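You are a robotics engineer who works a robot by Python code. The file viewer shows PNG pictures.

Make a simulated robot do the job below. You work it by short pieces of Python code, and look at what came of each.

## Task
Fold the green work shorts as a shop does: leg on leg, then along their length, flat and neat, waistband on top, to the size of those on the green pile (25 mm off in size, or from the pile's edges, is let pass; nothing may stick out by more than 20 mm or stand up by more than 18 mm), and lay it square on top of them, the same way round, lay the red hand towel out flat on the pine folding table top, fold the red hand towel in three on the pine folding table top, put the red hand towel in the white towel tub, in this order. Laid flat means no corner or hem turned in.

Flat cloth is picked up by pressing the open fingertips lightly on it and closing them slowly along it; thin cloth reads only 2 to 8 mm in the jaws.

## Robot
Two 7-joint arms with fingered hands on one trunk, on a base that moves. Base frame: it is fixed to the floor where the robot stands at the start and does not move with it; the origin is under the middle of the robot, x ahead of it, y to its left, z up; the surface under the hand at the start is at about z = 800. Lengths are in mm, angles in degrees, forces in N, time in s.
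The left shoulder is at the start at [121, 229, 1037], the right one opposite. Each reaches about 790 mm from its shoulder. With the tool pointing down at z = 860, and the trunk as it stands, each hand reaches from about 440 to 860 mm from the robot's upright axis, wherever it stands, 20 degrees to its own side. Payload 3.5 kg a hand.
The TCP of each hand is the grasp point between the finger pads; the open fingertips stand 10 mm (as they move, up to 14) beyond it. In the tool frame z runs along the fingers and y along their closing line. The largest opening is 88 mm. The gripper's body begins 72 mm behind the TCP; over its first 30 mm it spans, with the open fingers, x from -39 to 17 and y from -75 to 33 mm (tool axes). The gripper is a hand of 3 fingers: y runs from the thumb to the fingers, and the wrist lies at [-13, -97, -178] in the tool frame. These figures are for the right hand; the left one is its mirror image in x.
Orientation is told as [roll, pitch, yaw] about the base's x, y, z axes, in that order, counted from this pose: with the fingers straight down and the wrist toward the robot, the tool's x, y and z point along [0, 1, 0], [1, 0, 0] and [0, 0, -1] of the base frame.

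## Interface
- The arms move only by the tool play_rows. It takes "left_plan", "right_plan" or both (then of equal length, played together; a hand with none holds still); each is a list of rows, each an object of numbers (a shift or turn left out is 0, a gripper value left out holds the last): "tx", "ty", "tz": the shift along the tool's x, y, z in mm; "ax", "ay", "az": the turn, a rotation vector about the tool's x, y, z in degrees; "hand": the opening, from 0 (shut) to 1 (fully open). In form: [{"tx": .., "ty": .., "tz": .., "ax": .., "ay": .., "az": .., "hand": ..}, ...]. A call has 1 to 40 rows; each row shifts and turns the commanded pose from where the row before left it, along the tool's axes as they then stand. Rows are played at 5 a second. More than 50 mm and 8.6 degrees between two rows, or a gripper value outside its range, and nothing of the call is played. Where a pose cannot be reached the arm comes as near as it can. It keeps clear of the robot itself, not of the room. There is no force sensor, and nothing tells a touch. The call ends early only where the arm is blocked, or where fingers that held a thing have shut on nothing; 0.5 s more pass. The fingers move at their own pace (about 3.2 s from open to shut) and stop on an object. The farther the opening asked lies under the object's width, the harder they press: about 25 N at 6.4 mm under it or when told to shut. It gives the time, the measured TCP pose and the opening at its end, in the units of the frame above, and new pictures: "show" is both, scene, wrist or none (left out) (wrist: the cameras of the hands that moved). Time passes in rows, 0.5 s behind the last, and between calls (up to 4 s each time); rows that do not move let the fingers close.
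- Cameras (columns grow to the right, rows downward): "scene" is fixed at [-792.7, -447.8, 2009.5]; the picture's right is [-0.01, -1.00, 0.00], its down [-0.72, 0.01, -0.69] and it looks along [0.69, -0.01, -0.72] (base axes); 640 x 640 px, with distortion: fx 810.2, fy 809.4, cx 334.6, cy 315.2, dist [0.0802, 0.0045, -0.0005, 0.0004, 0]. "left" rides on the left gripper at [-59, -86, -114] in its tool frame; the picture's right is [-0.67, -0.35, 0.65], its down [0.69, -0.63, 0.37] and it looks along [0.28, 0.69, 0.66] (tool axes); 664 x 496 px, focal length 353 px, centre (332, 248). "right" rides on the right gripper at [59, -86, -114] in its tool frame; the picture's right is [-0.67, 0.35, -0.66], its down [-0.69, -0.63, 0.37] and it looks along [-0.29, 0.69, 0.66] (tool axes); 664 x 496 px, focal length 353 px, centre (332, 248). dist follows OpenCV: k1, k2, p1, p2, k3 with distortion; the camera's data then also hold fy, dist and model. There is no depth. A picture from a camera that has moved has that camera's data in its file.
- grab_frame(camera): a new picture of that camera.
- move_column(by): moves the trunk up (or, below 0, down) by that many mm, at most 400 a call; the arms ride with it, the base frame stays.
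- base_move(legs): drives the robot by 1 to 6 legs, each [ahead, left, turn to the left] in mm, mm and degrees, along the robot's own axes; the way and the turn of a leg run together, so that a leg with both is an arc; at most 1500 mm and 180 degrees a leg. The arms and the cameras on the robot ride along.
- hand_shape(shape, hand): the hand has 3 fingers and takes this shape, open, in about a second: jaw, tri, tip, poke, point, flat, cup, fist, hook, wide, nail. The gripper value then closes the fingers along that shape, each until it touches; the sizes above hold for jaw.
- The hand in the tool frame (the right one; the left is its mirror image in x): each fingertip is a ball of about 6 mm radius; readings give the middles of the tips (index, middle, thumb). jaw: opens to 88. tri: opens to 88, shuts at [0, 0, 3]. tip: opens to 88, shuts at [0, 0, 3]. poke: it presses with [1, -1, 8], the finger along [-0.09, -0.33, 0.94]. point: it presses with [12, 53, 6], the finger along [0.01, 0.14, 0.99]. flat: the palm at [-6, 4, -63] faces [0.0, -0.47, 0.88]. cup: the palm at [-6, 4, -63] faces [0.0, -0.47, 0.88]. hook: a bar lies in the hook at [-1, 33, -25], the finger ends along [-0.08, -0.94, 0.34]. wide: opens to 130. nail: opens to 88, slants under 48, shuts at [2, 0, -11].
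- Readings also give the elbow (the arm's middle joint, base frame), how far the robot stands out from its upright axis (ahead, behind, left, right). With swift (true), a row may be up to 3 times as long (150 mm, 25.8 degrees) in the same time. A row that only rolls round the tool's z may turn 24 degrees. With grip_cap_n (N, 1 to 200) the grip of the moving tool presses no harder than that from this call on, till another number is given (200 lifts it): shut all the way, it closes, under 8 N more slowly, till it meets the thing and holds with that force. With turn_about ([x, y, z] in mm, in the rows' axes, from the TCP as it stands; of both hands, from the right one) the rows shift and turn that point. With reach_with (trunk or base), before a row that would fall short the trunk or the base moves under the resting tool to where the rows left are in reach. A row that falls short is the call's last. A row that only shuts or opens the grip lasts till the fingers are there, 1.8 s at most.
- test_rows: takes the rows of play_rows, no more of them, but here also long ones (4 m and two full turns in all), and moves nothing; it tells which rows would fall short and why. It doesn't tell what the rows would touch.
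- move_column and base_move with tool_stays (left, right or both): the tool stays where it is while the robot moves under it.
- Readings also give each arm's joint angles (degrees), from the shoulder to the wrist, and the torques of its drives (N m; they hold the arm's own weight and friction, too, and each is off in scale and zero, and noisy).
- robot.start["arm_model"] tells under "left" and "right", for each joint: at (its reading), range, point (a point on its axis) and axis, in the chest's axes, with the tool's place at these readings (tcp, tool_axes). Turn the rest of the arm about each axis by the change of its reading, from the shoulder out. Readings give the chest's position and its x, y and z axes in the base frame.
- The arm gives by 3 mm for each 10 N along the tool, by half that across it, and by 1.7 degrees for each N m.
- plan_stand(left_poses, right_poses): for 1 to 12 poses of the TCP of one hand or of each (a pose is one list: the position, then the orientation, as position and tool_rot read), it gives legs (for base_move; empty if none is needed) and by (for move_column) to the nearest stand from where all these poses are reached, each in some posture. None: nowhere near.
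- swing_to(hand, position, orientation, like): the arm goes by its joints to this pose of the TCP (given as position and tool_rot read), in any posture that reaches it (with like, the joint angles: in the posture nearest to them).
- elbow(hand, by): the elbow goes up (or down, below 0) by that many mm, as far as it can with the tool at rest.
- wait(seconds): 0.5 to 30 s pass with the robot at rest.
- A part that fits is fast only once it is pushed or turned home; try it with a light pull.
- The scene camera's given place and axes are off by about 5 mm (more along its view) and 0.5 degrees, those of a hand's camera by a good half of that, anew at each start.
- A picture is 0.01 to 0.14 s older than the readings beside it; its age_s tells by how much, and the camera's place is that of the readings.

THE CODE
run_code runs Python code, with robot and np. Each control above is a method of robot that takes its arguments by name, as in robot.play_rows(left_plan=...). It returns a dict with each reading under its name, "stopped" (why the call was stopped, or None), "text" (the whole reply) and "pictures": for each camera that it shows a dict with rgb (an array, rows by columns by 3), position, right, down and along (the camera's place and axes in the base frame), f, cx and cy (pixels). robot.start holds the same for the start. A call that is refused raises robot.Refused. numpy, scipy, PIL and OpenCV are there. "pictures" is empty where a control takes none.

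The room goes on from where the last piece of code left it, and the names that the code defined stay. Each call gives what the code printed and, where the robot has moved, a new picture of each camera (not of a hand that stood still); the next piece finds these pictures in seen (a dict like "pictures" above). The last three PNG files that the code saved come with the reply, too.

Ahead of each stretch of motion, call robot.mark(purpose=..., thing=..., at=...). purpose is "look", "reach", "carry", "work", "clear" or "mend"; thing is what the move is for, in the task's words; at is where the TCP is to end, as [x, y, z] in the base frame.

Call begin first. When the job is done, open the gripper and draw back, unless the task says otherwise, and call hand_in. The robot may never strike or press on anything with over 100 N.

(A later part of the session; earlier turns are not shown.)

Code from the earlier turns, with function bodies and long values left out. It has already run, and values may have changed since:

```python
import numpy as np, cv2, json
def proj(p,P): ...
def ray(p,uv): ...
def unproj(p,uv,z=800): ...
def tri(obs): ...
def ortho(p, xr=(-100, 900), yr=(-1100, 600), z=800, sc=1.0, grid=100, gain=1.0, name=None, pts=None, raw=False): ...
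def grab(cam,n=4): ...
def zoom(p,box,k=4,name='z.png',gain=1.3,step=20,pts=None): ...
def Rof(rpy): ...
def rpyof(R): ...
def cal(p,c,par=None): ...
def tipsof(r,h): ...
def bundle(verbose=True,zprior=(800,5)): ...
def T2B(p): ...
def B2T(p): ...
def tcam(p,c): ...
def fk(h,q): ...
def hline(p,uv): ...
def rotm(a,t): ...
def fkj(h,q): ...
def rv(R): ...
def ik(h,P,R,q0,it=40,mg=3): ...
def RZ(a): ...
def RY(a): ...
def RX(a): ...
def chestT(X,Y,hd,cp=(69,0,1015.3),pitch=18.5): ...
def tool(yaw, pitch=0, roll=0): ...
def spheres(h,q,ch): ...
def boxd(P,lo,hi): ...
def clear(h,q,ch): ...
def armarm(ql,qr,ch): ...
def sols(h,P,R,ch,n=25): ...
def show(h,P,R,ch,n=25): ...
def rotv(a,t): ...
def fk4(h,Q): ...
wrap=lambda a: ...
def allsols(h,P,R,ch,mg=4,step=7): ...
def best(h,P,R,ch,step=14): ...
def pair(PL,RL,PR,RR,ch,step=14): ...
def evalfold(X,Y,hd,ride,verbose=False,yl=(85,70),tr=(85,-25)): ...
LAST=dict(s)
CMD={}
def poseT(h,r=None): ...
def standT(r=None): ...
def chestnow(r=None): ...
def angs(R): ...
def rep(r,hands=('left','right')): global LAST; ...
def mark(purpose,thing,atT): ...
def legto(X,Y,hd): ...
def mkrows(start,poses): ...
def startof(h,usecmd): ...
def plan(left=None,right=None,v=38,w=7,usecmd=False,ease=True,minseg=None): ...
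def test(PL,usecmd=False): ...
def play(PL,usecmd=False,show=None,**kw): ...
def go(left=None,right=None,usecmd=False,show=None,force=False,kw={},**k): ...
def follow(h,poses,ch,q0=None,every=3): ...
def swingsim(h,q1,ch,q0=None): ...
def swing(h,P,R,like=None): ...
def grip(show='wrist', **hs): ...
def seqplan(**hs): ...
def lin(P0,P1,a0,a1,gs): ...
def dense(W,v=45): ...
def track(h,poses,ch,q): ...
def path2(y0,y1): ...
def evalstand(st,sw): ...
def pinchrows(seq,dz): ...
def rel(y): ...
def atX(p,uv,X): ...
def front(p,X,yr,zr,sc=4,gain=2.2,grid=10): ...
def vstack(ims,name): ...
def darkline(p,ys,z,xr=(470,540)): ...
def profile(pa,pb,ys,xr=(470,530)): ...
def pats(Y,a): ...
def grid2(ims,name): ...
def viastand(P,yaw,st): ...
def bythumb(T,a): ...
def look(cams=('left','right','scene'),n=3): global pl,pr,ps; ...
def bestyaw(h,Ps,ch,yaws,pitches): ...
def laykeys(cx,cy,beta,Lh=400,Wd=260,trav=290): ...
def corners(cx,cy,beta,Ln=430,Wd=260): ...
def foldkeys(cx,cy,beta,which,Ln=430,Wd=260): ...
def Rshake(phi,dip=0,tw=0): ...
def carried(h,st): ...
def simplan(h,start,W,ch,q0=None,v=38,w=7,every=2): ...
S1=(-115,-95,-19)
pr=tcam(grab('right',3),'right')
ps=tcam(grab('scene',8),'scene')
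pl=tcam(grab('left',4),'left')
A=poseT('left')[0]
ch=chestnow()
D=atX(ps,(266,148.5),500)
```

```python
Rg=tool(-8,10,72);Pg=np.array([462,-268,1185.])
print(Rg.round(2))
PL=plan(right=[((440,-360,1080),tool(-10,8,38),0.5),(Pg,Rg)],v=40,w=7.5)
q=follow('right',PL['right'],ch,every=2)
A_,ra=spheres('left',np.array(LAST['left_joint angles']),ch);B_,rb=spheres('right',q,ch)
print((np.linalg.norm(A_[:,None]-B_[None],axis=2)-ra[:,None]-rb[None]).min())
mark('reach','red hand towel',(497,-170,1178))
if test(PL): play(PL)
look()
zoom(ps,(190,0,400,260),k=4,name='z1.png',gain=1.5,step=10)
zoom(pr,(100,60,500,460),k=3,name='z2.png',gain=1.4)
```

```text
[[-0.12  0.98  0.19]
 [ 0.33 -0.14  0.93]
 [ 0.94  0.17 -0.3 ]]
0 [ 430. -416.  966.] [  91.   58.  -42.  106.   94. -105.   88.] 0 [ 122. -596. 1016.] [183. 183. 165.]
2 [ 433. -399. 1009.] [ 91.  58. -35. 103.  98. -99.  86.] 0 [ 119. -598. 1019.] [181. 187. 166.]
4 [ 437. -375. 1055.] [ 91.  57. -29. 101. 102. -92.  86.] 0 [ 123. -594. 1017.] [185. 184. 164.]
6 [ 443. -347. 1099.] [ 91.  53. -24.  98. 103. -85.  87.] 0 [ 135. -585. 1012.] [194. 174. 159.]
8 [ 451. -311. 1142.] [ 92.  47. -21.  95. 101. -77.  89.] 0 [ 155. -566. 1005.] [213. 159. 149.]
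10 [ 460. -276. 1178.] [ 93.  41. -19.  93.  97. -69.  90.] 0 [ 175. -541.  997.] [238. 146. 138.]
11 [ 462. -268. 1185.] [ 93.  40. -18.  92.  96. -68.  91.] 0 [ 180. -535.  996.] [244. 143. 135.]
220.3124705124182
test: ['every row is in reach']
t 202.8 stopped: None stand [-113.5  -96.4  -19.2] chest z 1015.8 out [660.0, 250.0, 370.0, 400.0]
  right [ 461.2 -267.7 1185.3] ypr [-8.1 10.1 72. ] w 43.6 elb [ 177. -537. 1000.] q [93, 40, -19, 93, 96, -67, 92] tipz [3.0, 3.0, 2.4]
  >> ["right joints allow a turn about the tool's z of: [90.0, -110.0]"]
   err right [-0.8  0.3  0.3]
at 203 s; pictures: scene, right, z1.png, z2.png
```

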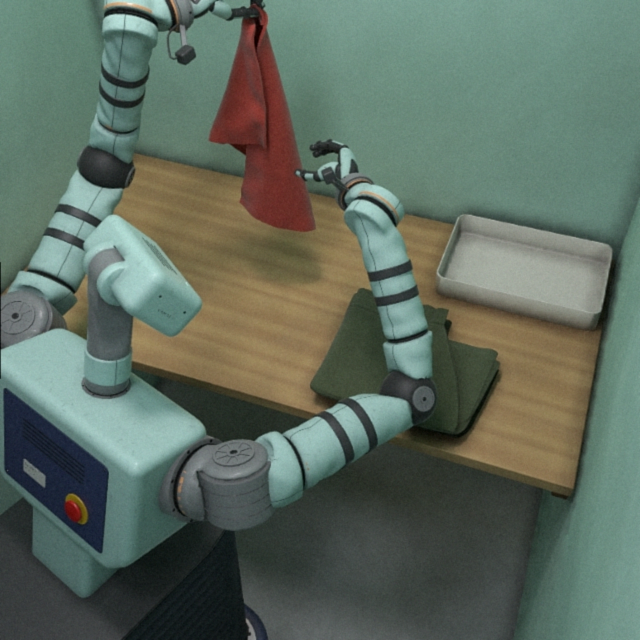

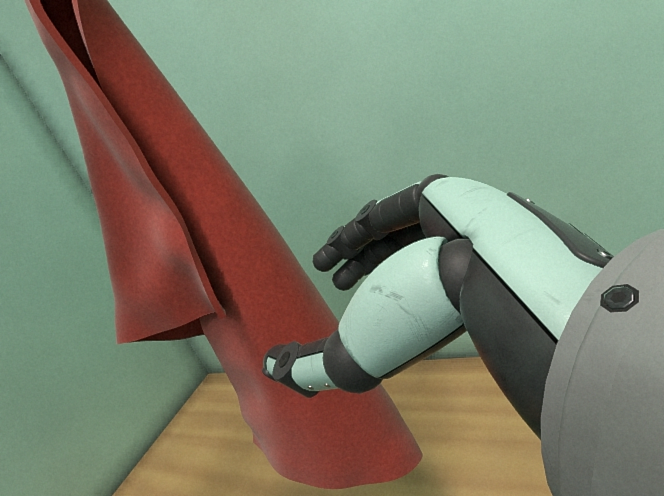

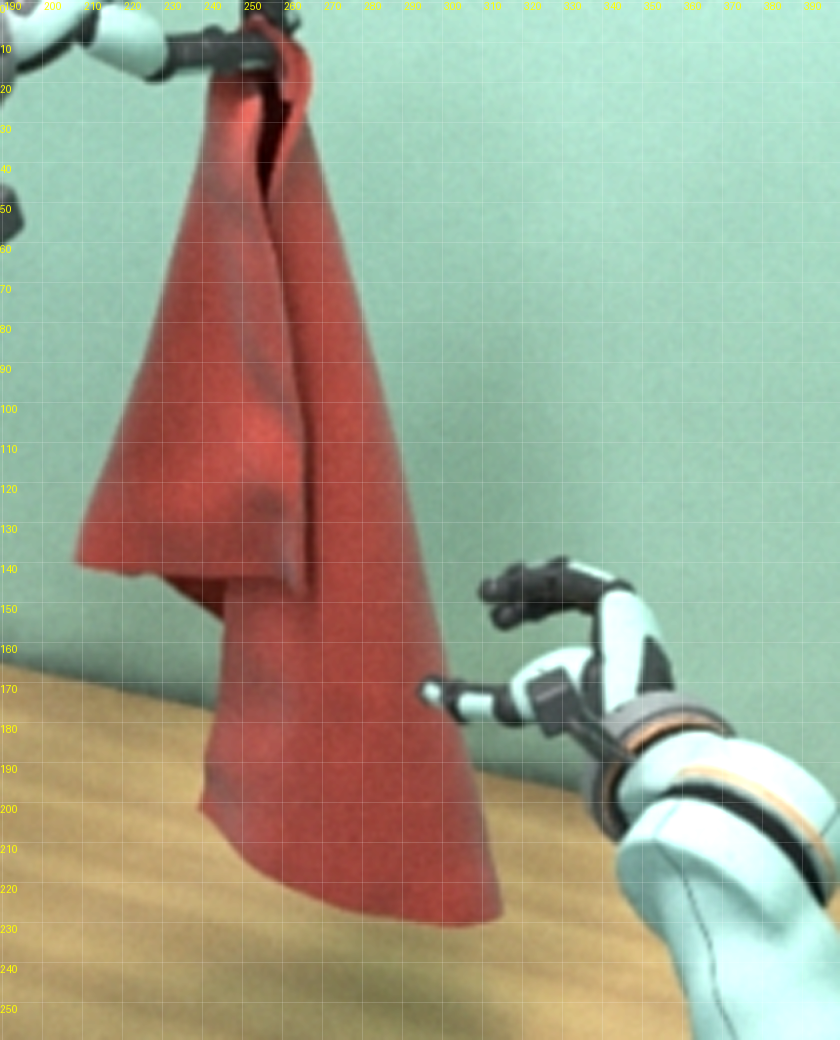

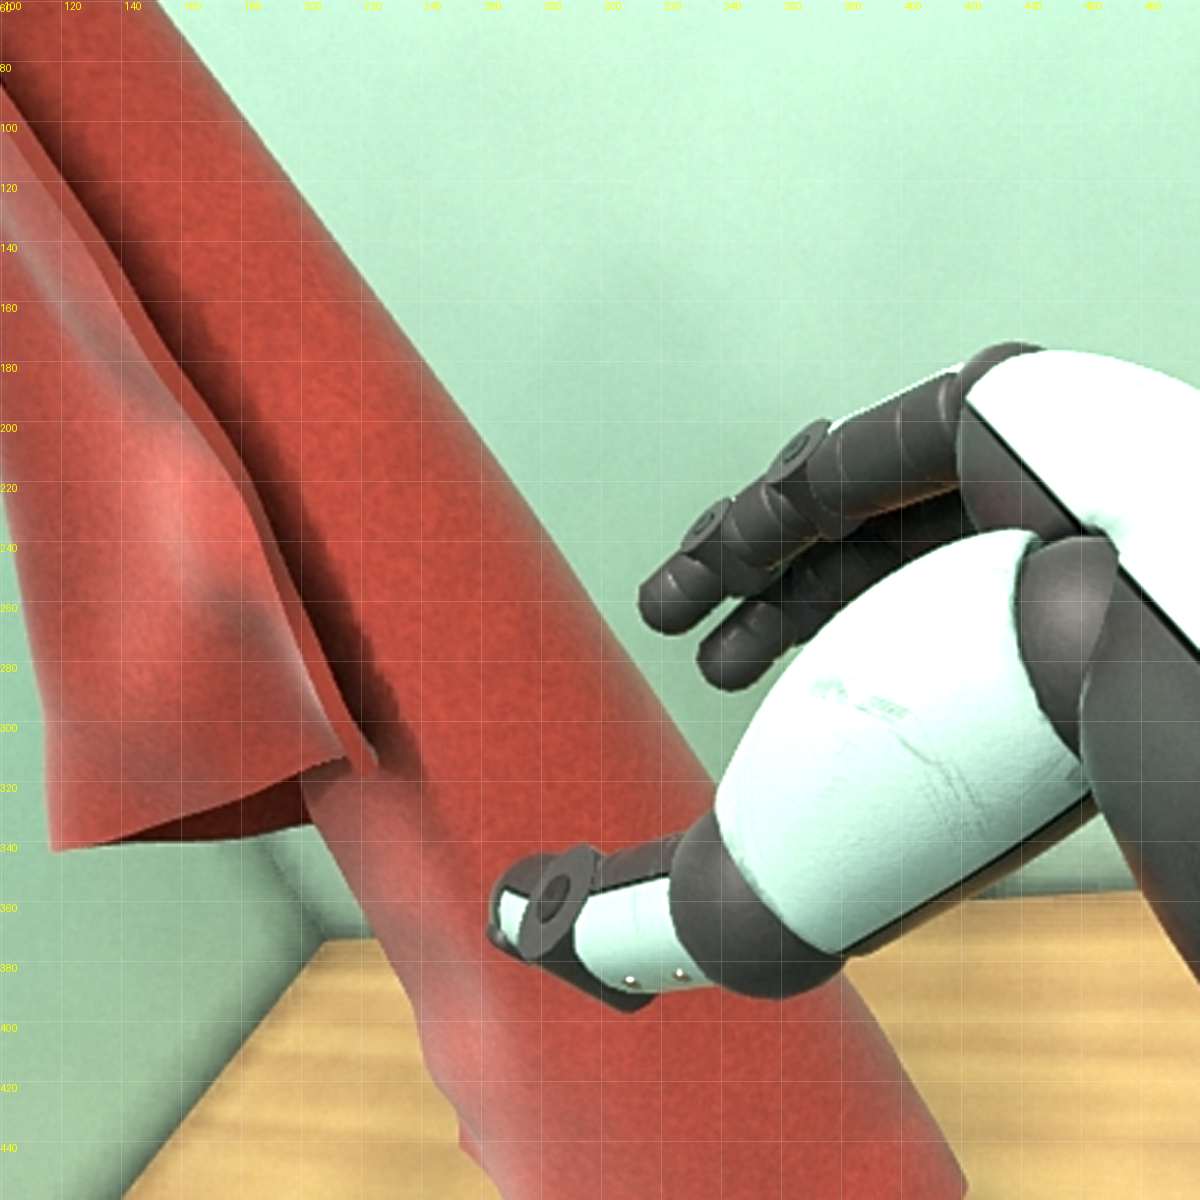

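```python
for nm,a,b in [('D',(265.5,148.5),(223,316)),('Dk',(259,143.3),(213,312)),('B',(238.5,201),(253,441)),('Ll',(208,141),(117,343)),('R',(315,228),(422,455))]:
    P,e=tri([(ps,a),(pr,b)]);print(nm,P.round(1),e,round(np.linalg.norm(P-A)))
tp=np.array([B2T(t) for t in tipsof(LAST,'right')]);print(tp.round(1),[proj(ps,t).round(1) for t in tp],[proj(pr,t).round(1) for t in tp])
# edge
for uvr in [(200,275),(182,220),(150,170),(120,120)]:
    b=min(((np.abs(np.array(tri([(pr,uvr),(ps,(np.interp(v,[50,72,105,148],[255.5,260,265,265.5]),v))])[1])).sum(),v) for v in np.arange(40,149,1.)))
    v=b[1];print(uvr,b,tri([(pr,uvr),(ps,(np.interp(v,[50,72,105,148],[255.5,260,265,265.5]),v))])[0].round(1))
# silhouettes of the right lobe at z about 1170
for p,uv in[(pr,(320,298)),(pr,(300,268)),(ps,(297,148)),(ps,(299,158))]:
    print(uv,unproj(p,uv,1170).round(),p['position'].round())
```

```text
D [ 496.8 -175.4 1164.7] [array([-0. ,  0.1]), array([ 0. , -0.2])] 238
Dk [ 506.9 -158.2 1163.9] [array([-0.2,  0.6]), array([ 0.3, -1.5])] 237
B [ 520.8  -96.9 1007.6] [array([0.1, 0.4]), array([-0.4, -0.7])] 397
Ll [ 490.6  -66.2 1159. ] [array([-0. ,  0.1]), array([ 0. , -0.2])] 261
R [ 547.1 -245.2  960.5] [array([0.3, 0.1]), array([-0.6,  0. ])] 448
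[[ 489.3 -267.2 1194.1]
 [ 490.8 -272.  1180.3]
 [ 434.8 -261.5 1180.2]] [array([312.3, 147.2]), array([315.4, 154. ]), array([297.8, 171.6])] [array([325. , 256.5]), array([344.2, 276.7]), array([280.6, 357.2])]
(200, 275) (np.float64(0.4), np.float64(134.0)) [ 494.4 -178.7 1197.2]
(182, 220) (np.float64(0.1), np.float64(113.0)) [ 506.8 -175.5 1230.5]
(150, 170) (np.float64(0.0), np.float64(97.0)) [ 503.  -177.2 1263.8]
(120, 120) (np.float64(0.0), np.float64(80.0)) [ 505.1 -174.  1293.4]
(320, 298) [ 491. -253. 1170.] [ 346. -347. 1257.]
(300, 268) [ 534. -221. 1170.] [ 346. -347. 1257.]
(297, 148) [ 510. -230. 1170.] [-587. -696. 2008.]
(299, 158) [ 484. -244. 1170.] [-587. -696. 2008.]
at 203 s; pictures: none, as the robot has not moved
```

```python
fm=np.array(LAST['right_fingertips'][:2]).mean(0)
def byfing(F,a):
    R=tool(*a);return (np.array(F,float)-R@fm,R)
W=[byfing((501,-212,1184),(-22,8,72)),byfing((512,-182,1183),(-22,8,72)),byfing((518,-161,1183),(-22,8,72))]
print([w_[0].round() for w_ in W])
PL=plan(right=W,v=22,w=6,minseg=[1,2,2])
q=follow('right',PL['right'],ch,every=3)
if test(PL): play(PL)
look(('right','scene'))
zoom(ps,(190,0,400,260),k=4,name='z1.png',gain=1.5,step=10)
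zoom(pr,(100,60,500,460),k=3,name='z2.png',gain=1.4)
```

```text
[array([ 473., -203., 1183.]), array([ 484., -173., 1182.]), array([ 490., -152., 1182.])]
0 [ 463. -256. 1185.] [ 94.  40. -21.  94.  91. -67.  96.] 0 [ 182. -533.  999.] [246. 146. 134.]
3 [ 474. -200. 1183.] [100.  35. -29.  99.  70. -73. 123.] 0 [ 202. -503. 1019.] [276. 161. 118.]
6 [ 488. -162. 1182.] [103.  29. -32.  94.  66. -72. 125.] 0 [ 217. -472. 1025.] [307. 166. 104.]
8 [ 490. -152. 1182.] [104.  28. -33.  93.  65. -72. 126.] 0 [ 220. -464. 1027.] [315. 167. 101.]
test: ['every row is in reach']
t 205.8 stopped: None stand [-113.5  -96.4  -19.2] chest z 1015.8 out [650.0, 250.0, 370.0, 310.0]
  right [ 490.  -152.8 1181.8] ypr [-22.3   7.9  71.9] w 43.6 elb [ 217. -464. 1028.] q [104, 28, -32, 94, 65, -73, 126] tipz [3.0, 3.0, 2.4]
  >> ["right joints allow a turn about the tool's z of: [90.0, -50.0]"]
   err right [-0.5 -0.6 -0.3]
at 209 s; pictures: scene, right, z1.png, z2.png
```

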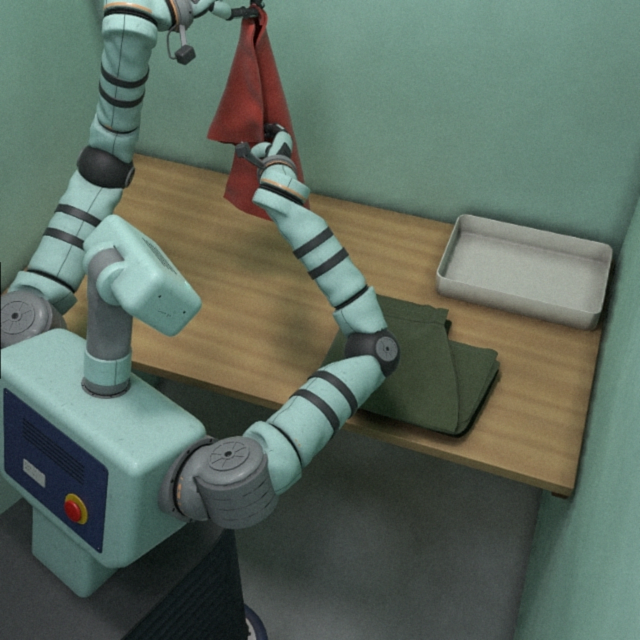

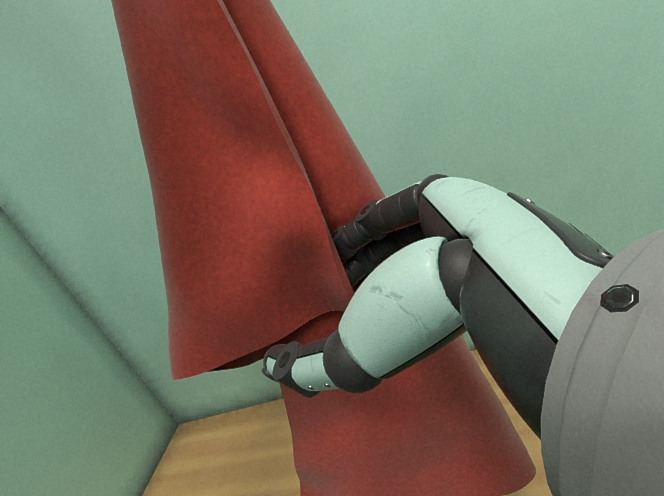

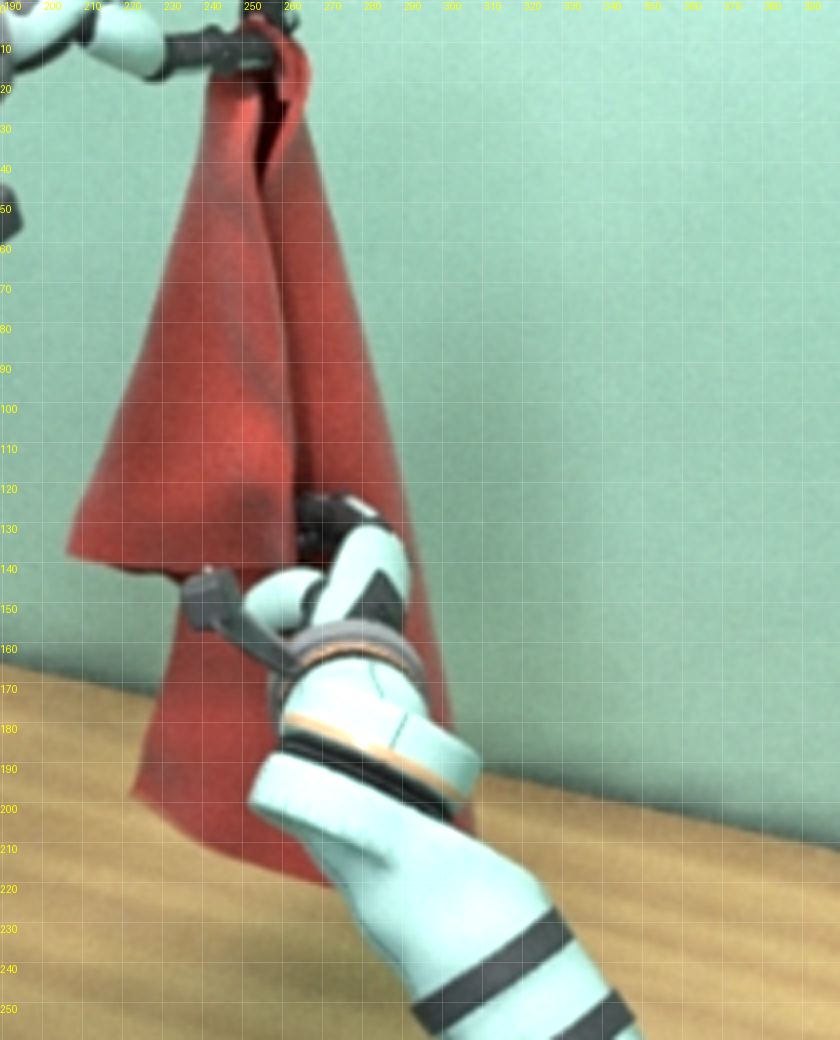

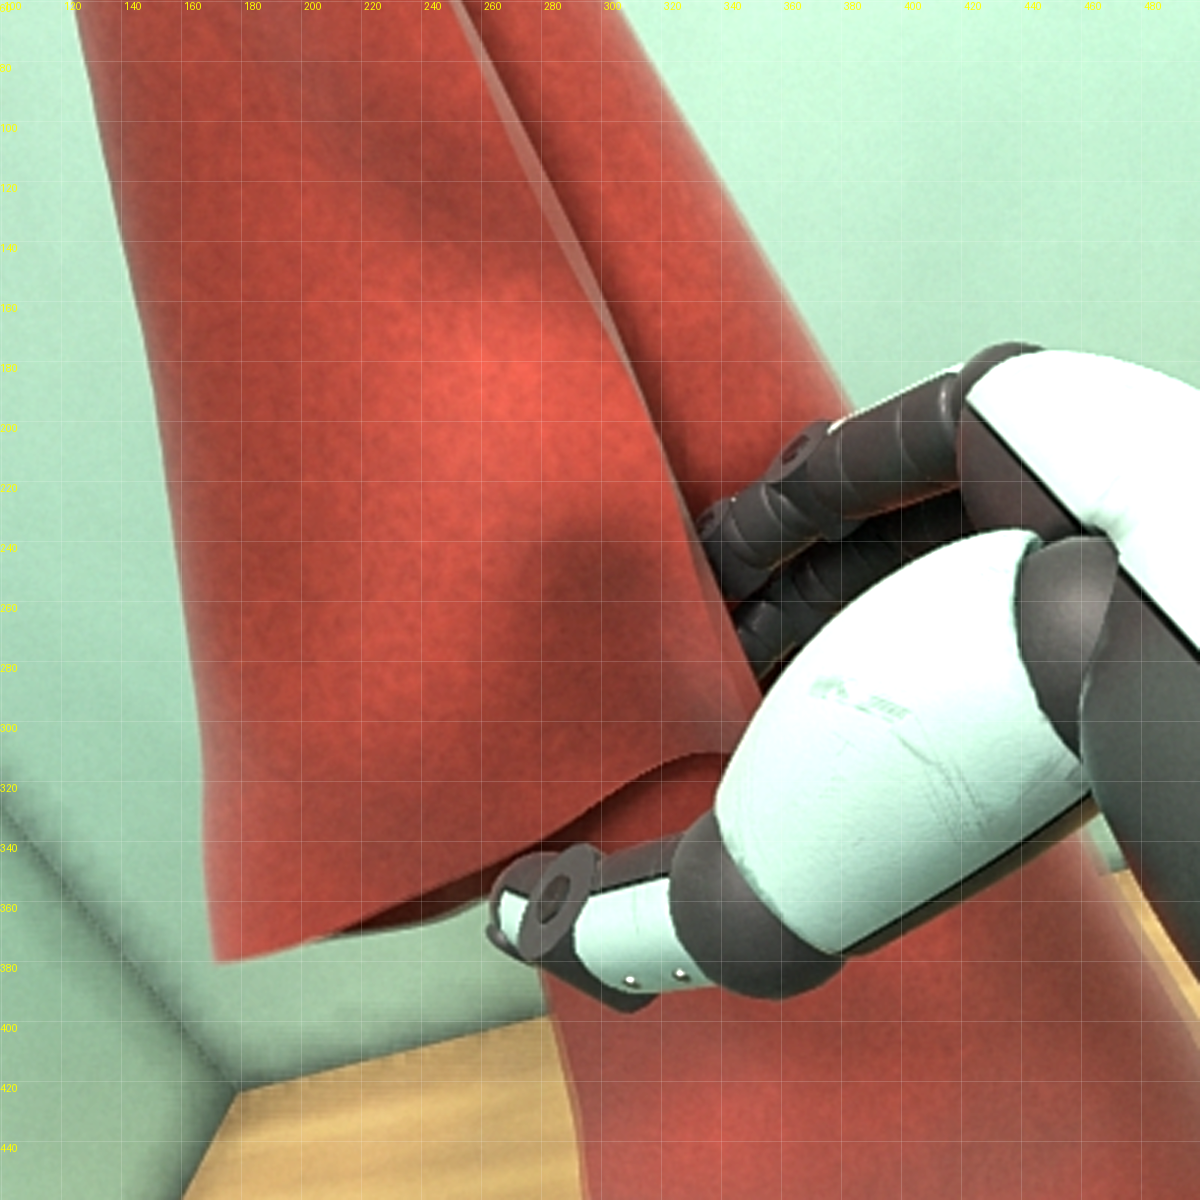

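```python
P0,R0_=CMD['right']
d=np.array([4,14,0.])
seq=[(P0+d*.5,R0_,.5),(P0+d,R0_,.45)]+[(P0+d+np.array([2,-1,0])*min(i,3),R0_,g) for i,g in enumerate((.38,.3,.22,.14,.06,0,0,0,0))]
PL=seqplan(right=seq)
if test(PL,True): play(PL,True)
look(('right','scene'))
print(LAST['right_fingertips'])
zoom(ps,(190,0,400,260),k=4,name='z1.png',gain=1.5,step=10)
zoom(pr,(160,120,500,460),k=3,name='z2.png',gain=1.4)
```

```text
test: ['every row is in reach']
t 212.9 stopped: None stand [-113.5  -96.4  -19.2] chest z 1015.8 out [650.0, 250.0, 370.0, 310.0]
  right [ 499.8 -141.4 1182.4] ypr [-22.3   7.9  71.9] w 2.9 elb [ 221. -452. 1031.] q [105, 25, -33, 90, 63, -72, 125] tipz [3.4, -0.2, 0.7]
  >> ["right joints allow a turn about the tool's z of: [60.0, -50.0]"]
   err right [-0.7 -0.2  0.3]
[[5.9, 6.3, 3.4], [-9.6, 3.2, -0.2], [2.6, -5.3, 0.7]]
at 215 s; pictures: scene, right, z1.png, z2.png
```

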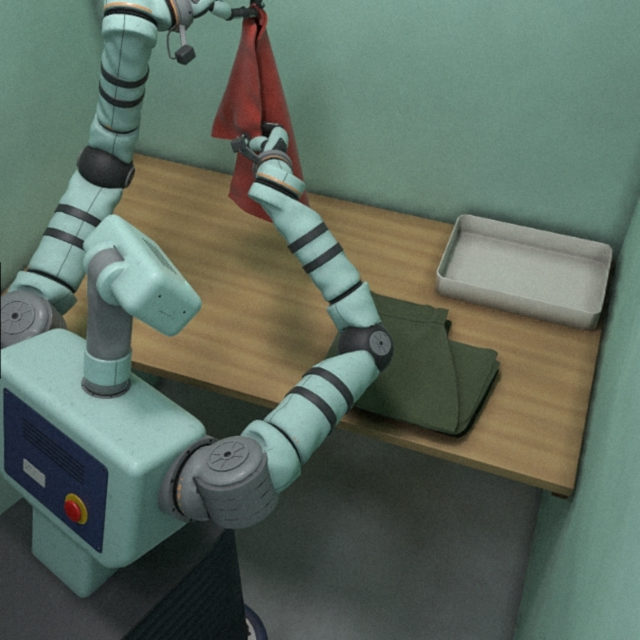

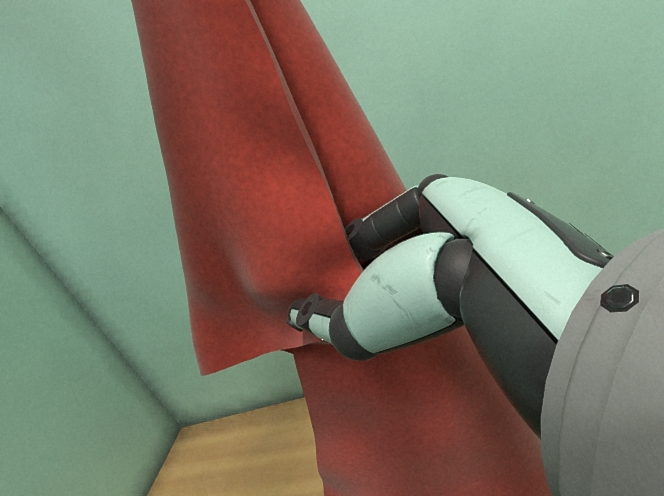

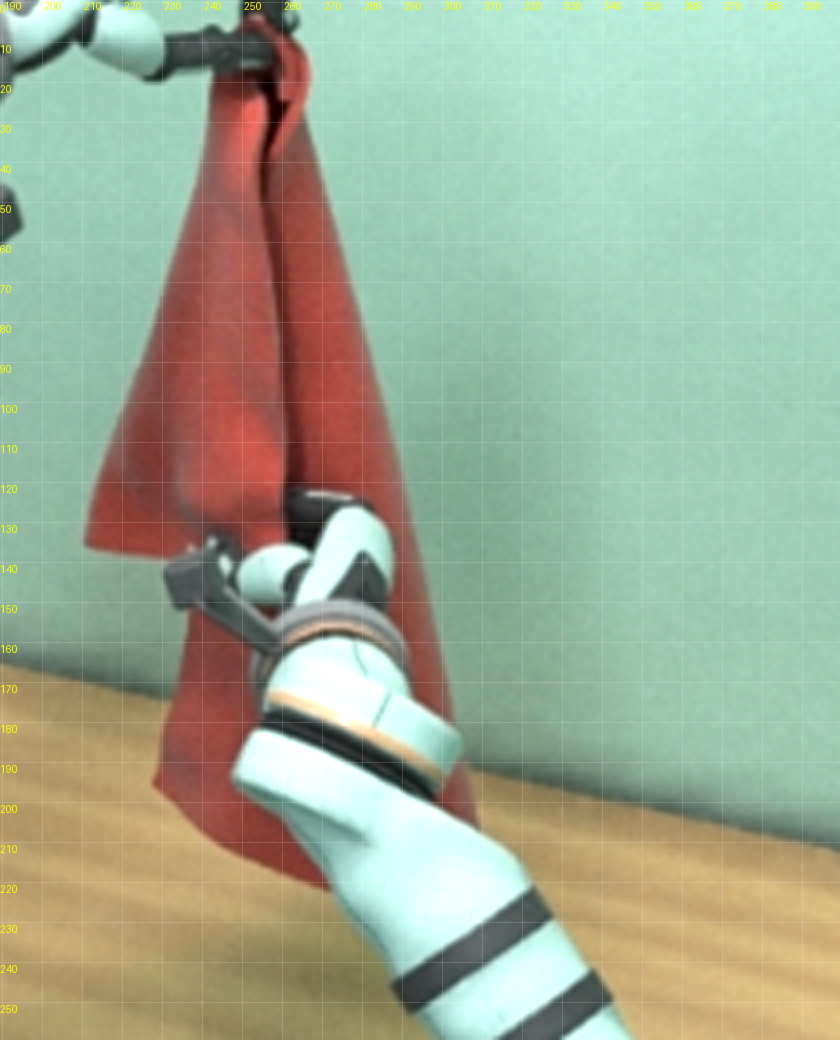

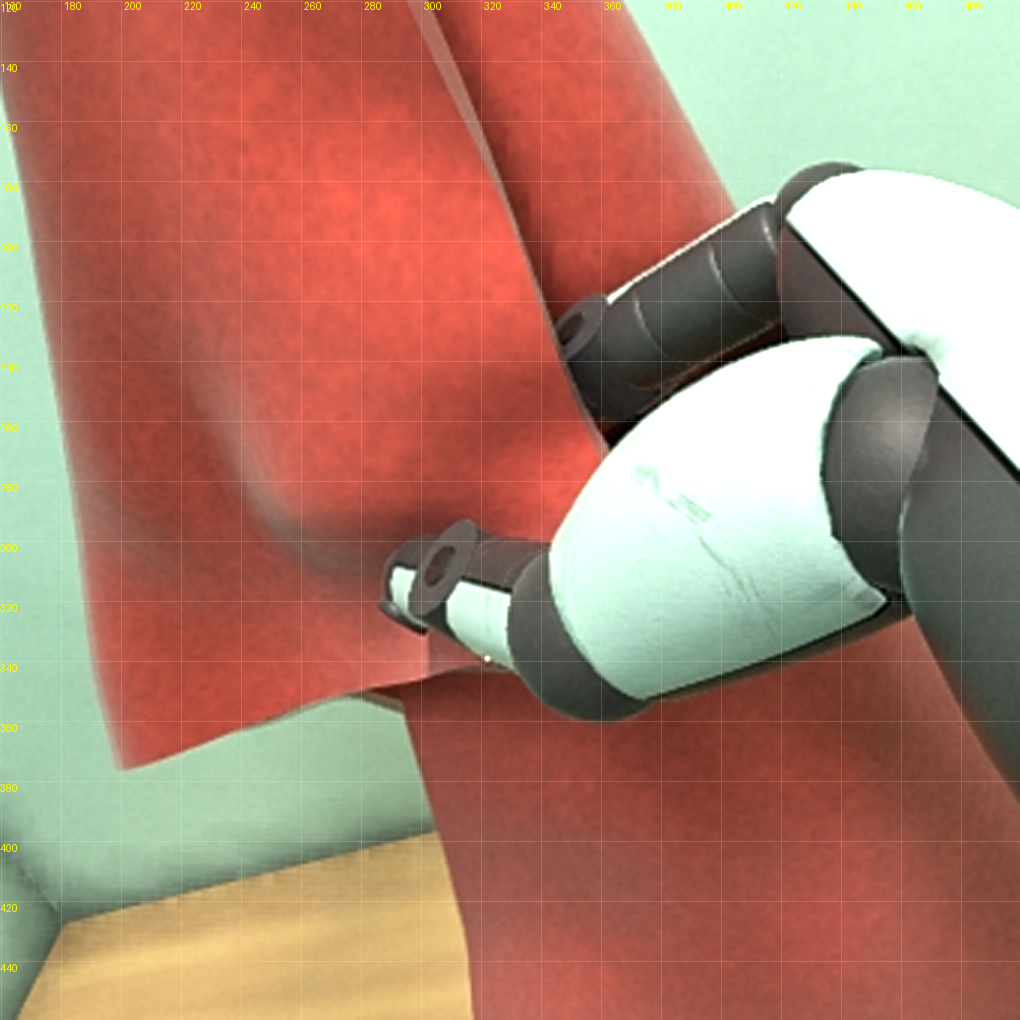

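```python
S2=(-110,-180,2);ch=chestT(*S2)
def rel(x,y,z,st=None):
    st=S2 if st is None else st
    return RZ(st[2])@np.array([x,y,0.])+[st[0],st[1],z]
def rt(y,p,r,st=None):
    st=S2 if st is None else st
    return tool(y+st[2],p,r)
sl=carried('left',S2);sr=carried('right',S2);print(sl[0],sr[0])
WLs=[(rel(690,150,1360),rt(-10,55,0)),(rel(780,110,1270),rt(-5,60,0)),(rel(872,108,1215),rt(-8,62,0)),(rel(790,108,1165),rt(0,55,0)),(rel(620,108,1000),rt(10,35,-20)),(rel(455,108,835),rt(15,8,-50))]
WRs=[(rel(670,20,1190),rt(0,25,45)),(rel(780,-105,1270),rt(5,55,5)),(rel(872,-107,1215),rt(8,62,0)),(rel(790,-107,1165),rt(5,55,0)),(rel(620,-107,1000),rt(5,45,0)),(rel(455,-107,825),rt(10,25,0))]
ql=simplan('left',sl,WLs,ch,every=3);print()
qr=simplan('right',sr,WRs,ch,every=3)
```

```text
[ 514.16254442   -3.32980403 1399.6       ] [ 4.78263997e+02 -7.32825699e-01  1.18240000e+03]
0 [ 531.   -4. 1390.] [124.  44. -15.  71.  65. -94.  47.] 0 [ 274.  137. 1154.] [181. 241. 127.]
3 [ 612.  -20. 1324.] [114.  40. -20.  71.  46. -77.  49.] 0 [ 295.  128. 1103.] [190. 220. 120.]
6 [ 699.  -43. 1252.] [110.  33. -27.  57.  28. -53.  50.] 0 [ 307.   99. 1073.] [167. 198. 108.]
9 [ 736.  -42. 1196.] [108.  30. -30.  49.  21. -44.  52.] 0 [ 311.   86. 1057.] [129. 187. 103.]
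12 [ 634.  -46. 1130.] [ 91.  32. -21.  89.  29. -84.  67.] 0 [303. 126. 969.] [192. 109. 127.]
15 [ 554.  -49. 1050.] [  75.   29.  -15.  111.   38. -104.   78.] 0 [276. 135. 890.] [183.  30. 132.]
18 [475. -52. 969.] [  59.   23.  -10.  130.   46. -115.   89.] 0 [224. 131. 810.] [187. -45. 120.]
21 [395. -54. 890.] [  38.    2.   -0.  141.   48. -115.   79.] 11 [119.  56. 726.] [253.  30.  47.]
22 [369. -55. 863.] [  31.    6.    0.  141.   53. -106.   80.] 24 [ 85.  83. 714.] [235.  30.  54.]
23 [350. -56. 844.] [ 24.   8.   0. 141.  55. -98.  78.] 30 [ 51.  99. 708.] [219.  35.  61.]
24 [341. -56. 835.] [ 21.   9.   0. 141.  56. -93.  77.] 31 [ 32. 105. 705.] [213.  23.  63.]

0 [ 487.  -18. 1183.] [105.  27. -33.  89.  65. -71. 121.] 0 [ 330. -403. 1034.] [347. 170.  99.]
3 [ 539. -108. 1187.] [106.  38. -33.  86.  75. -74.  97.] 0 [ 324. -456. 1058.] [301. 187. 118.]
6 [ 588. -181. 1207.] [109.  44. -34.  80.  72. -74.  80.] 0 [ 316. -479. 1079.] [260. 202. 127.]
9 [ 634. -243. 1255.] [114.  46. -37.  71.  61. -69.  65.] 0 [ 310. -480. 1105.] [224. 214. 127.]
12 [ 711. -257. 1258.] [117.  39. -43.  51.  42. -48.  53.] 0 [ 316. -440. 1111.] [153. 216. 112.]
15 [ 737. -257. 1192.] [110.  37. -43.  53.  29. -43.  59.] 0 [ 325. -440. 1071.] [128. 197. 112.]
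18 [ 636. -261. 1126.] [ 95.  46. -38.  92.  36. -75.  76.] 0 [ 312. -510. 1011.] [226. 151. 143.]
21 [ 557. -264. 1045.] [ 82.  49. -36. 115.  39. -93.  88.] 0 [ 291. -544.  959.] [235.  99. 161.]
24 [ 478. -267.  964.] [  70.   50.  -36.  133.   44. -108.   97.] 0 [ 265. -563.  911.] [216.  51. 138.]
27 [ 401. -269.  882.] [  35.  -20.   -6.  141.   14. -106.   22.] 11 [  91. -287.  740.] [366.  52. -24.]
28 [ 375. -270.  854.] [  29.  -20.  -11.  141.   12. -106.   23.] 23 [  66. -291.  732.] [365.  51. -39.]
29 [ 357. -271.  835.] [  24.  -20.  -14.  141.   10. -104.   23.] 31 [  44. -294.  728.] [365.  54. -50.]
30 [ 348. -271.  825.] [  22.  -20.  -15.  141.    9. -103.   23.] 34 [  32. -296.  726.] [365.  46. -49.]
at 215 s; pictures: none, as the robot has not moved
```

```python
S2=(-105,-180,2);S3=(-225,-184,2);ch=chestT(*S2);ch3=chestT(*S3)
sl=carried('left',S2);sr=carried('right',S2)
WL1=[(rel(700,150,1355),rt(-10,50,0)),(rel(800,108,1265),rt(0,50,0))]
WR1=[(rel(690,20,1190),rt(0,25,45)),(rel(800,-105,1265),rt(5,50,5))]
WL2=[(rel(855,108,1225),rt(0,55,0)),(rel(845,108,1195),rt(0,55,0)),(rel(770,108,1135),rt(5,42,0)),(rel(665,108,1020),rt(12,20,-15))]
WR2=[(rel(855,-107,1225),rt(5,55,0)),(rel(845,-107,1195),rt(5,55,0)),(rel(770,-107,1135),rt(5,45,0)),(rel(665,-107,1020),rt(5,30,0))]
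WL3=[(rel(590,108,900,S3),rt(15,12,-40)),(rel(530,108,835,S3),rt(15,5,-52))]
WR3=[(rel(590,-107,900,S3),rt(5,30,0)),(rel(530,-107,825,S3),rt(5,28,0))]
for h,s,W1_,W2_,W3_ in[('left',sl,WL1,WL2,WL3),('right',sr,WR1,WR2,WR3)]:
    q=simplan(h,s,W1_+W2_,ch,every=4);print(' -')
    q=simplan(h,(W2_[-1][0]+[S3[0]-S2[0],S3[1]-S2[1],0],W2_[-1][1]),W3_,ch3,q0=q,every=2);print()
```

```text
0 [ 536.   -3. 1390.] [125.  43. -15.  70.  66. -95.  47.] 0 [ 277.  134. 1158.] [184. 241. 127.]
4 [ 646.  -29. 1305.] [120.  35. -24.  58.  46. -78.  48.] 0 [ 300.   99. 1124.] [215. 225. 109.]
8 [ 741.  -42. 1206.] [115.  29. -34.  42.  24. -51.  55.] 0 [ 313.   68. 1086.] [123. 207.  96.]
12 [ 631.  -46. 1106.] [  95.   30.  -22.   83.   42. -102.   74.] 0 [314. 107. 991.] [211. 131. 117.]
16 [ 556.  -49. 1020.] [  81.   23.  -10.  102.   59. -129.   91.] 0 [296. 102. 910.] [216.  50. 120.]
 -
0 [ 428.  -53. 1004.] [  78.   23.   -9.  105.   59. -127.   93.] 0 [168. 103. 892.] [215.  53. 122.]
2 [394. -54. 946.] [  63.   22.   -7.  117.   58. -119.   95.] 0 [125. 122. 826.] [196.  55. 121.]
4 [352. -56. 889.] [  47.   21.   -4.  127.   55. -104.   93.] 0 [ 56. 136. 766.] [182.  87. 110.]
6 [310. -57. 844.] [ 33.  18.  -3. 132.  53. -93.  89.] 0 [-13. 139. 730.] [179.  46.  96.]
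7 [301. -58. 835.] [ 30.  18.  -3. 133.  53. -90.  88.] 0 [-29. 139. 725.] [179.  35.  94.]

0 [ 495.  -18. 1183.] [105.  27. -33.  89.  65. -71. 120.] 0 [ 335. -402. 1034.] [339. 170.  98.]
4 [ 580. -132. 1189.] [108.  39. -33.  77.  77. -71.  85.] 0 [ 328. -455. 1068.] [261. 194. 118.]
8 [ 647. -228. 1239.] [115.  43. -37.  65.  68. -69.  63.] 0 [ 318. -464. 1108.] [207. 213. 121.]
12 [ 746. -257. 1239.] [122.  32. -46.  33.  45. -42.  44.] 0 [ 318. -397. 1127.] [117. 221.  96.]
16 [ 665. -260. 1132.] [103.  46. -43.  80.  47. -74.  71.] 0 [ 321. -494. 1048.] [194. 180. 134.]
20 [ 571. -263. 1030.] [ 92.  52. -42. 106.  62. -97.  88.] 0 [ 305. -539. 1008.] [240. 148. 155.]
21 [ 563. -264. 1020.] [ 91.  52. -42. 108.  63. -99.  89.] 0 [ 303. -542. 1005.] [237. 145. 157.]
 -
0 [ 434. -268. 1004.] [ 89.  53. -42. 111.  62. -99.  91.] 0 [ 180. -552.  995.] [227. 143. 160.]
2 [ 399. -269.  945.] [  81.   54.  -45.  121.   56. -102.   99.] 0 [ 165. -569.  962.] [210. 116. 169.]
4 [ 357. -271.  884.] [  72.   54.  -49.  130.   48. -105.  107.] 0 [ 147. -581.  926.] [198.  94. 153.]
6 [ 317. -272.  835.] [  65.   54.  -53.  136.   42. -109.  112.] 0 [ 129. -587.  895.] [192.  59. 133.]
7 [ 308. -272.  825.] [  63.   53.  -54.  137.   40. -110.  113.] 0 [ 124. -588.  888.] [191.  49. 129.]
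at 215 s; pictures: none, as the robot has not moved
```

```python
mark('carry','red hand towel',sr[0])
rep(robot.base_move(legs=[legto(*S2)]));CMD.clear()
S2=tuple(standT())
WL1=[(rel(700,150,1355),rt(-10,50,0)),(rel(800,106,1265),rt(0,50,0))]
WR1=[(rel(690,20,1195),rt(0,25,45)),(rel(800,-104,1265),rt(5,50,5))]
PL=plan(left=WL1,right=WR1,v=30,w=6)
d=[np.linalg.norm(a[0]-b[0]) for a,b in zip(PL['left'],PL['right'])];print(np.round(d))
assert max(d)<223
ch=chestnow()
Ql,_=track('left',PL['left'],ch,np.array(LAST['left_joint angles']));Qr,_=track('right',PL['right'],ch,np.array(LAST['right_joint angles']))
def gap(ql,qr,ch):
    A_,ra=spheres('left',ql,ch);B_,rb=spheres('right',qr,ch)
    return (np.linalg.norm(A_[:,None]-B_[None],axis=2)-ra[:,None]-rb[None]).min()
print([round(gap(a,b,ch)) for a,b in zip(Ql,Qr)])
```

```text
t 216.3 stopped: None stand [-100.3 -178.6    2.1] chest z 1015.8 out [650.0, 250.0, 370.0, 300.0]
  left [ 520.4   -7.3 1399.9] ypr [-13.1  52.1  -0.1] w 2.2 elb [ 275.  134. 1166.] q [126, 44, -14, 72, 69, -99, 49] tipz [4.4, 3.0, 1.1]
  right [ 484.8   -4.6 1182.1] ypr [-1.4  7.9 71.9] w 2.5 elb [ 335. -394. 1031.] q [105, 25, -33, 91, 63, -72, 125] tipz [3.4, -0.2, 0.7]
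[217. 212. 208. 206. 205. 206. 207. 208. 208. 208. 207. 207. 208. 209.
 210.]
[111, 112, 113, 115, 118, 120, 119, 116, 111, 104, 96, 88, 80, 74, 71]
at 217 s; pictures: scene, right, left
```

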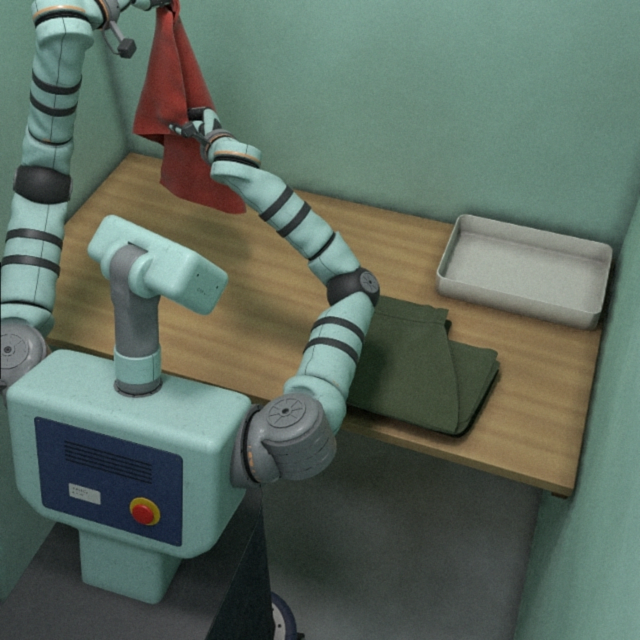

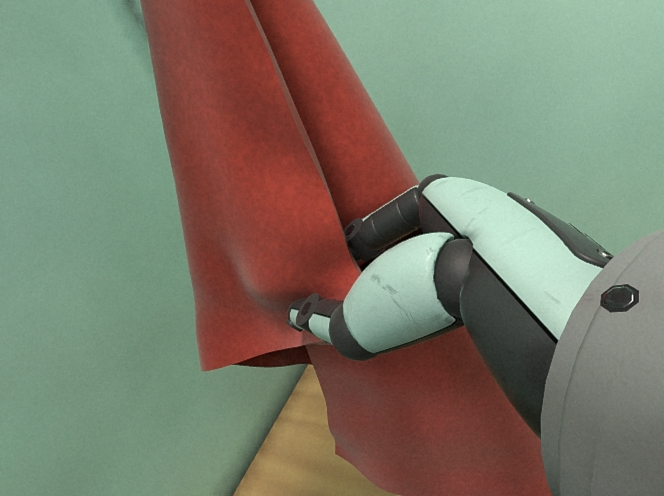

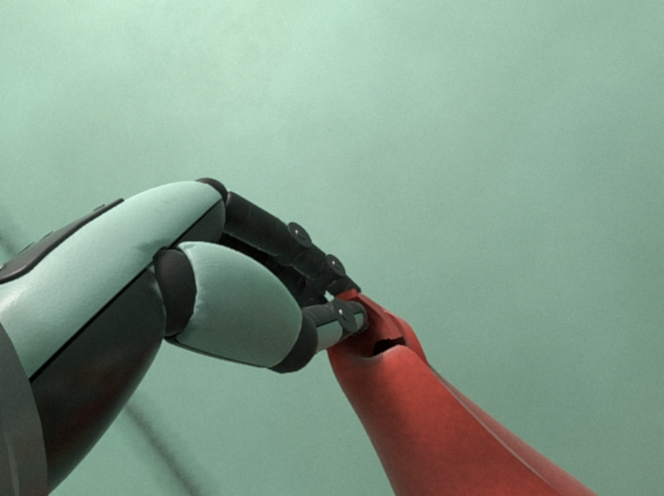

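```python
WL1=[(rel(700,148,1352),rt(-10,50,0)),(rel(800,101,1265),rt(0,50,0))]
WR1=[(rel(690,22,1198),rt(0,25,45)),(rel(800,-99,1265),rt(5,50,5))]
PL=plan(left=WL1,right=WR1,v=30,w=6)
print(np.round([np.linalg.norm(a[0]-b[0]) for a,b in zip(PL['left'],PL['right'])]))
mark('work','red hand towel',WR1[-1][0])
if test(PL): play(PL)
```

```text
[217. 210. 205. 201. 199. 199. 200. 200. 200. 199. 199. 198. 199. 199.
 200.]
test: ['every row is in reach']
t 222.1 stopped: None stand [-100.4 -178.4    2.1] chest z 1015.8 out [820.0, 250.0, 310.0, 340.0]
  left [ 696.4  -50.9 1264.9] ypr [ 1.7 49.9  0.3] w 2.2 elb [ 305.   66. 1120.] q [120, 30, -28, 48, 35, -69, 51] tipz [4.4, 3.0, 1.1]
  right [ 703.4 -249.6 1264.9] ypr [ 7.  50.2  5.1] w 0.0 elb [ 315. -430. 1133.] q [122, 38, -41, 49, 53, -58, 50] tipz [4.0, 1.0, 2.6]
  >> ["left joints allow a turn about the tool's z of: [40.0, -30.0]", "right joints allow a turn about the tool's z of: [40.0, -30.0]"]
   err left [ 0.8 -1.9 -0.1]
   err right [ 0.7 -0.6 -0.1]
at 222 s; pictures: scene, right, left
```

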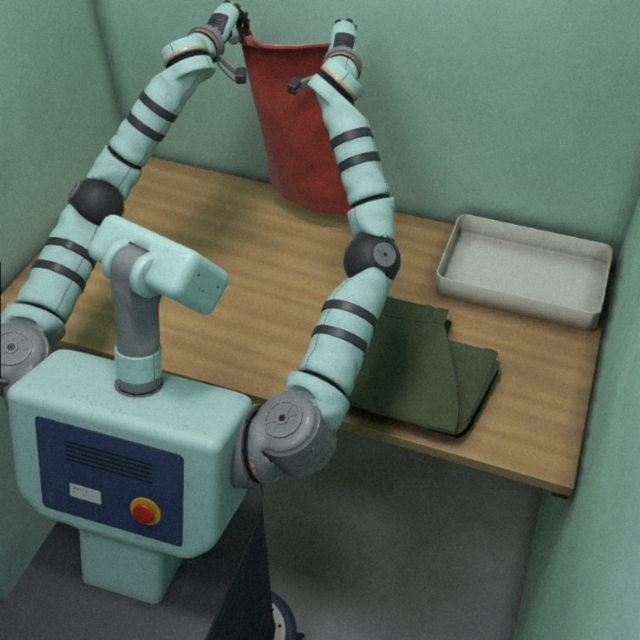

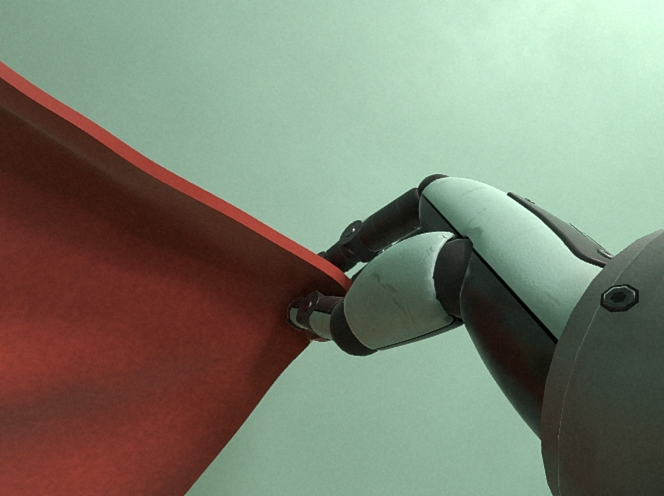

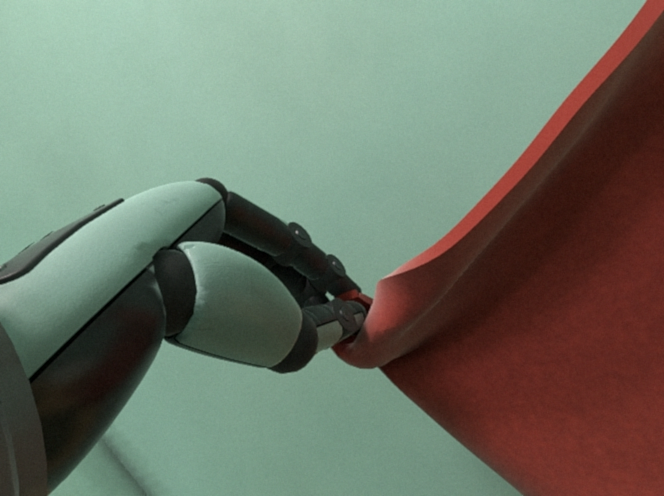

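```python
look()
zoom(ps,(130,0,420,300),k=4,name='z1.png',gain=1.5,step=10)
zoom(pl,(200,150,664,496),k=2.5,name='z2.png',gain=1.5)
zoom(pr,(0,150,464,496),k=2.5,name='z3.png',gain=1.4)
```

```text
at 224 s; pictures: z1.png, z2.png, z3.png
```

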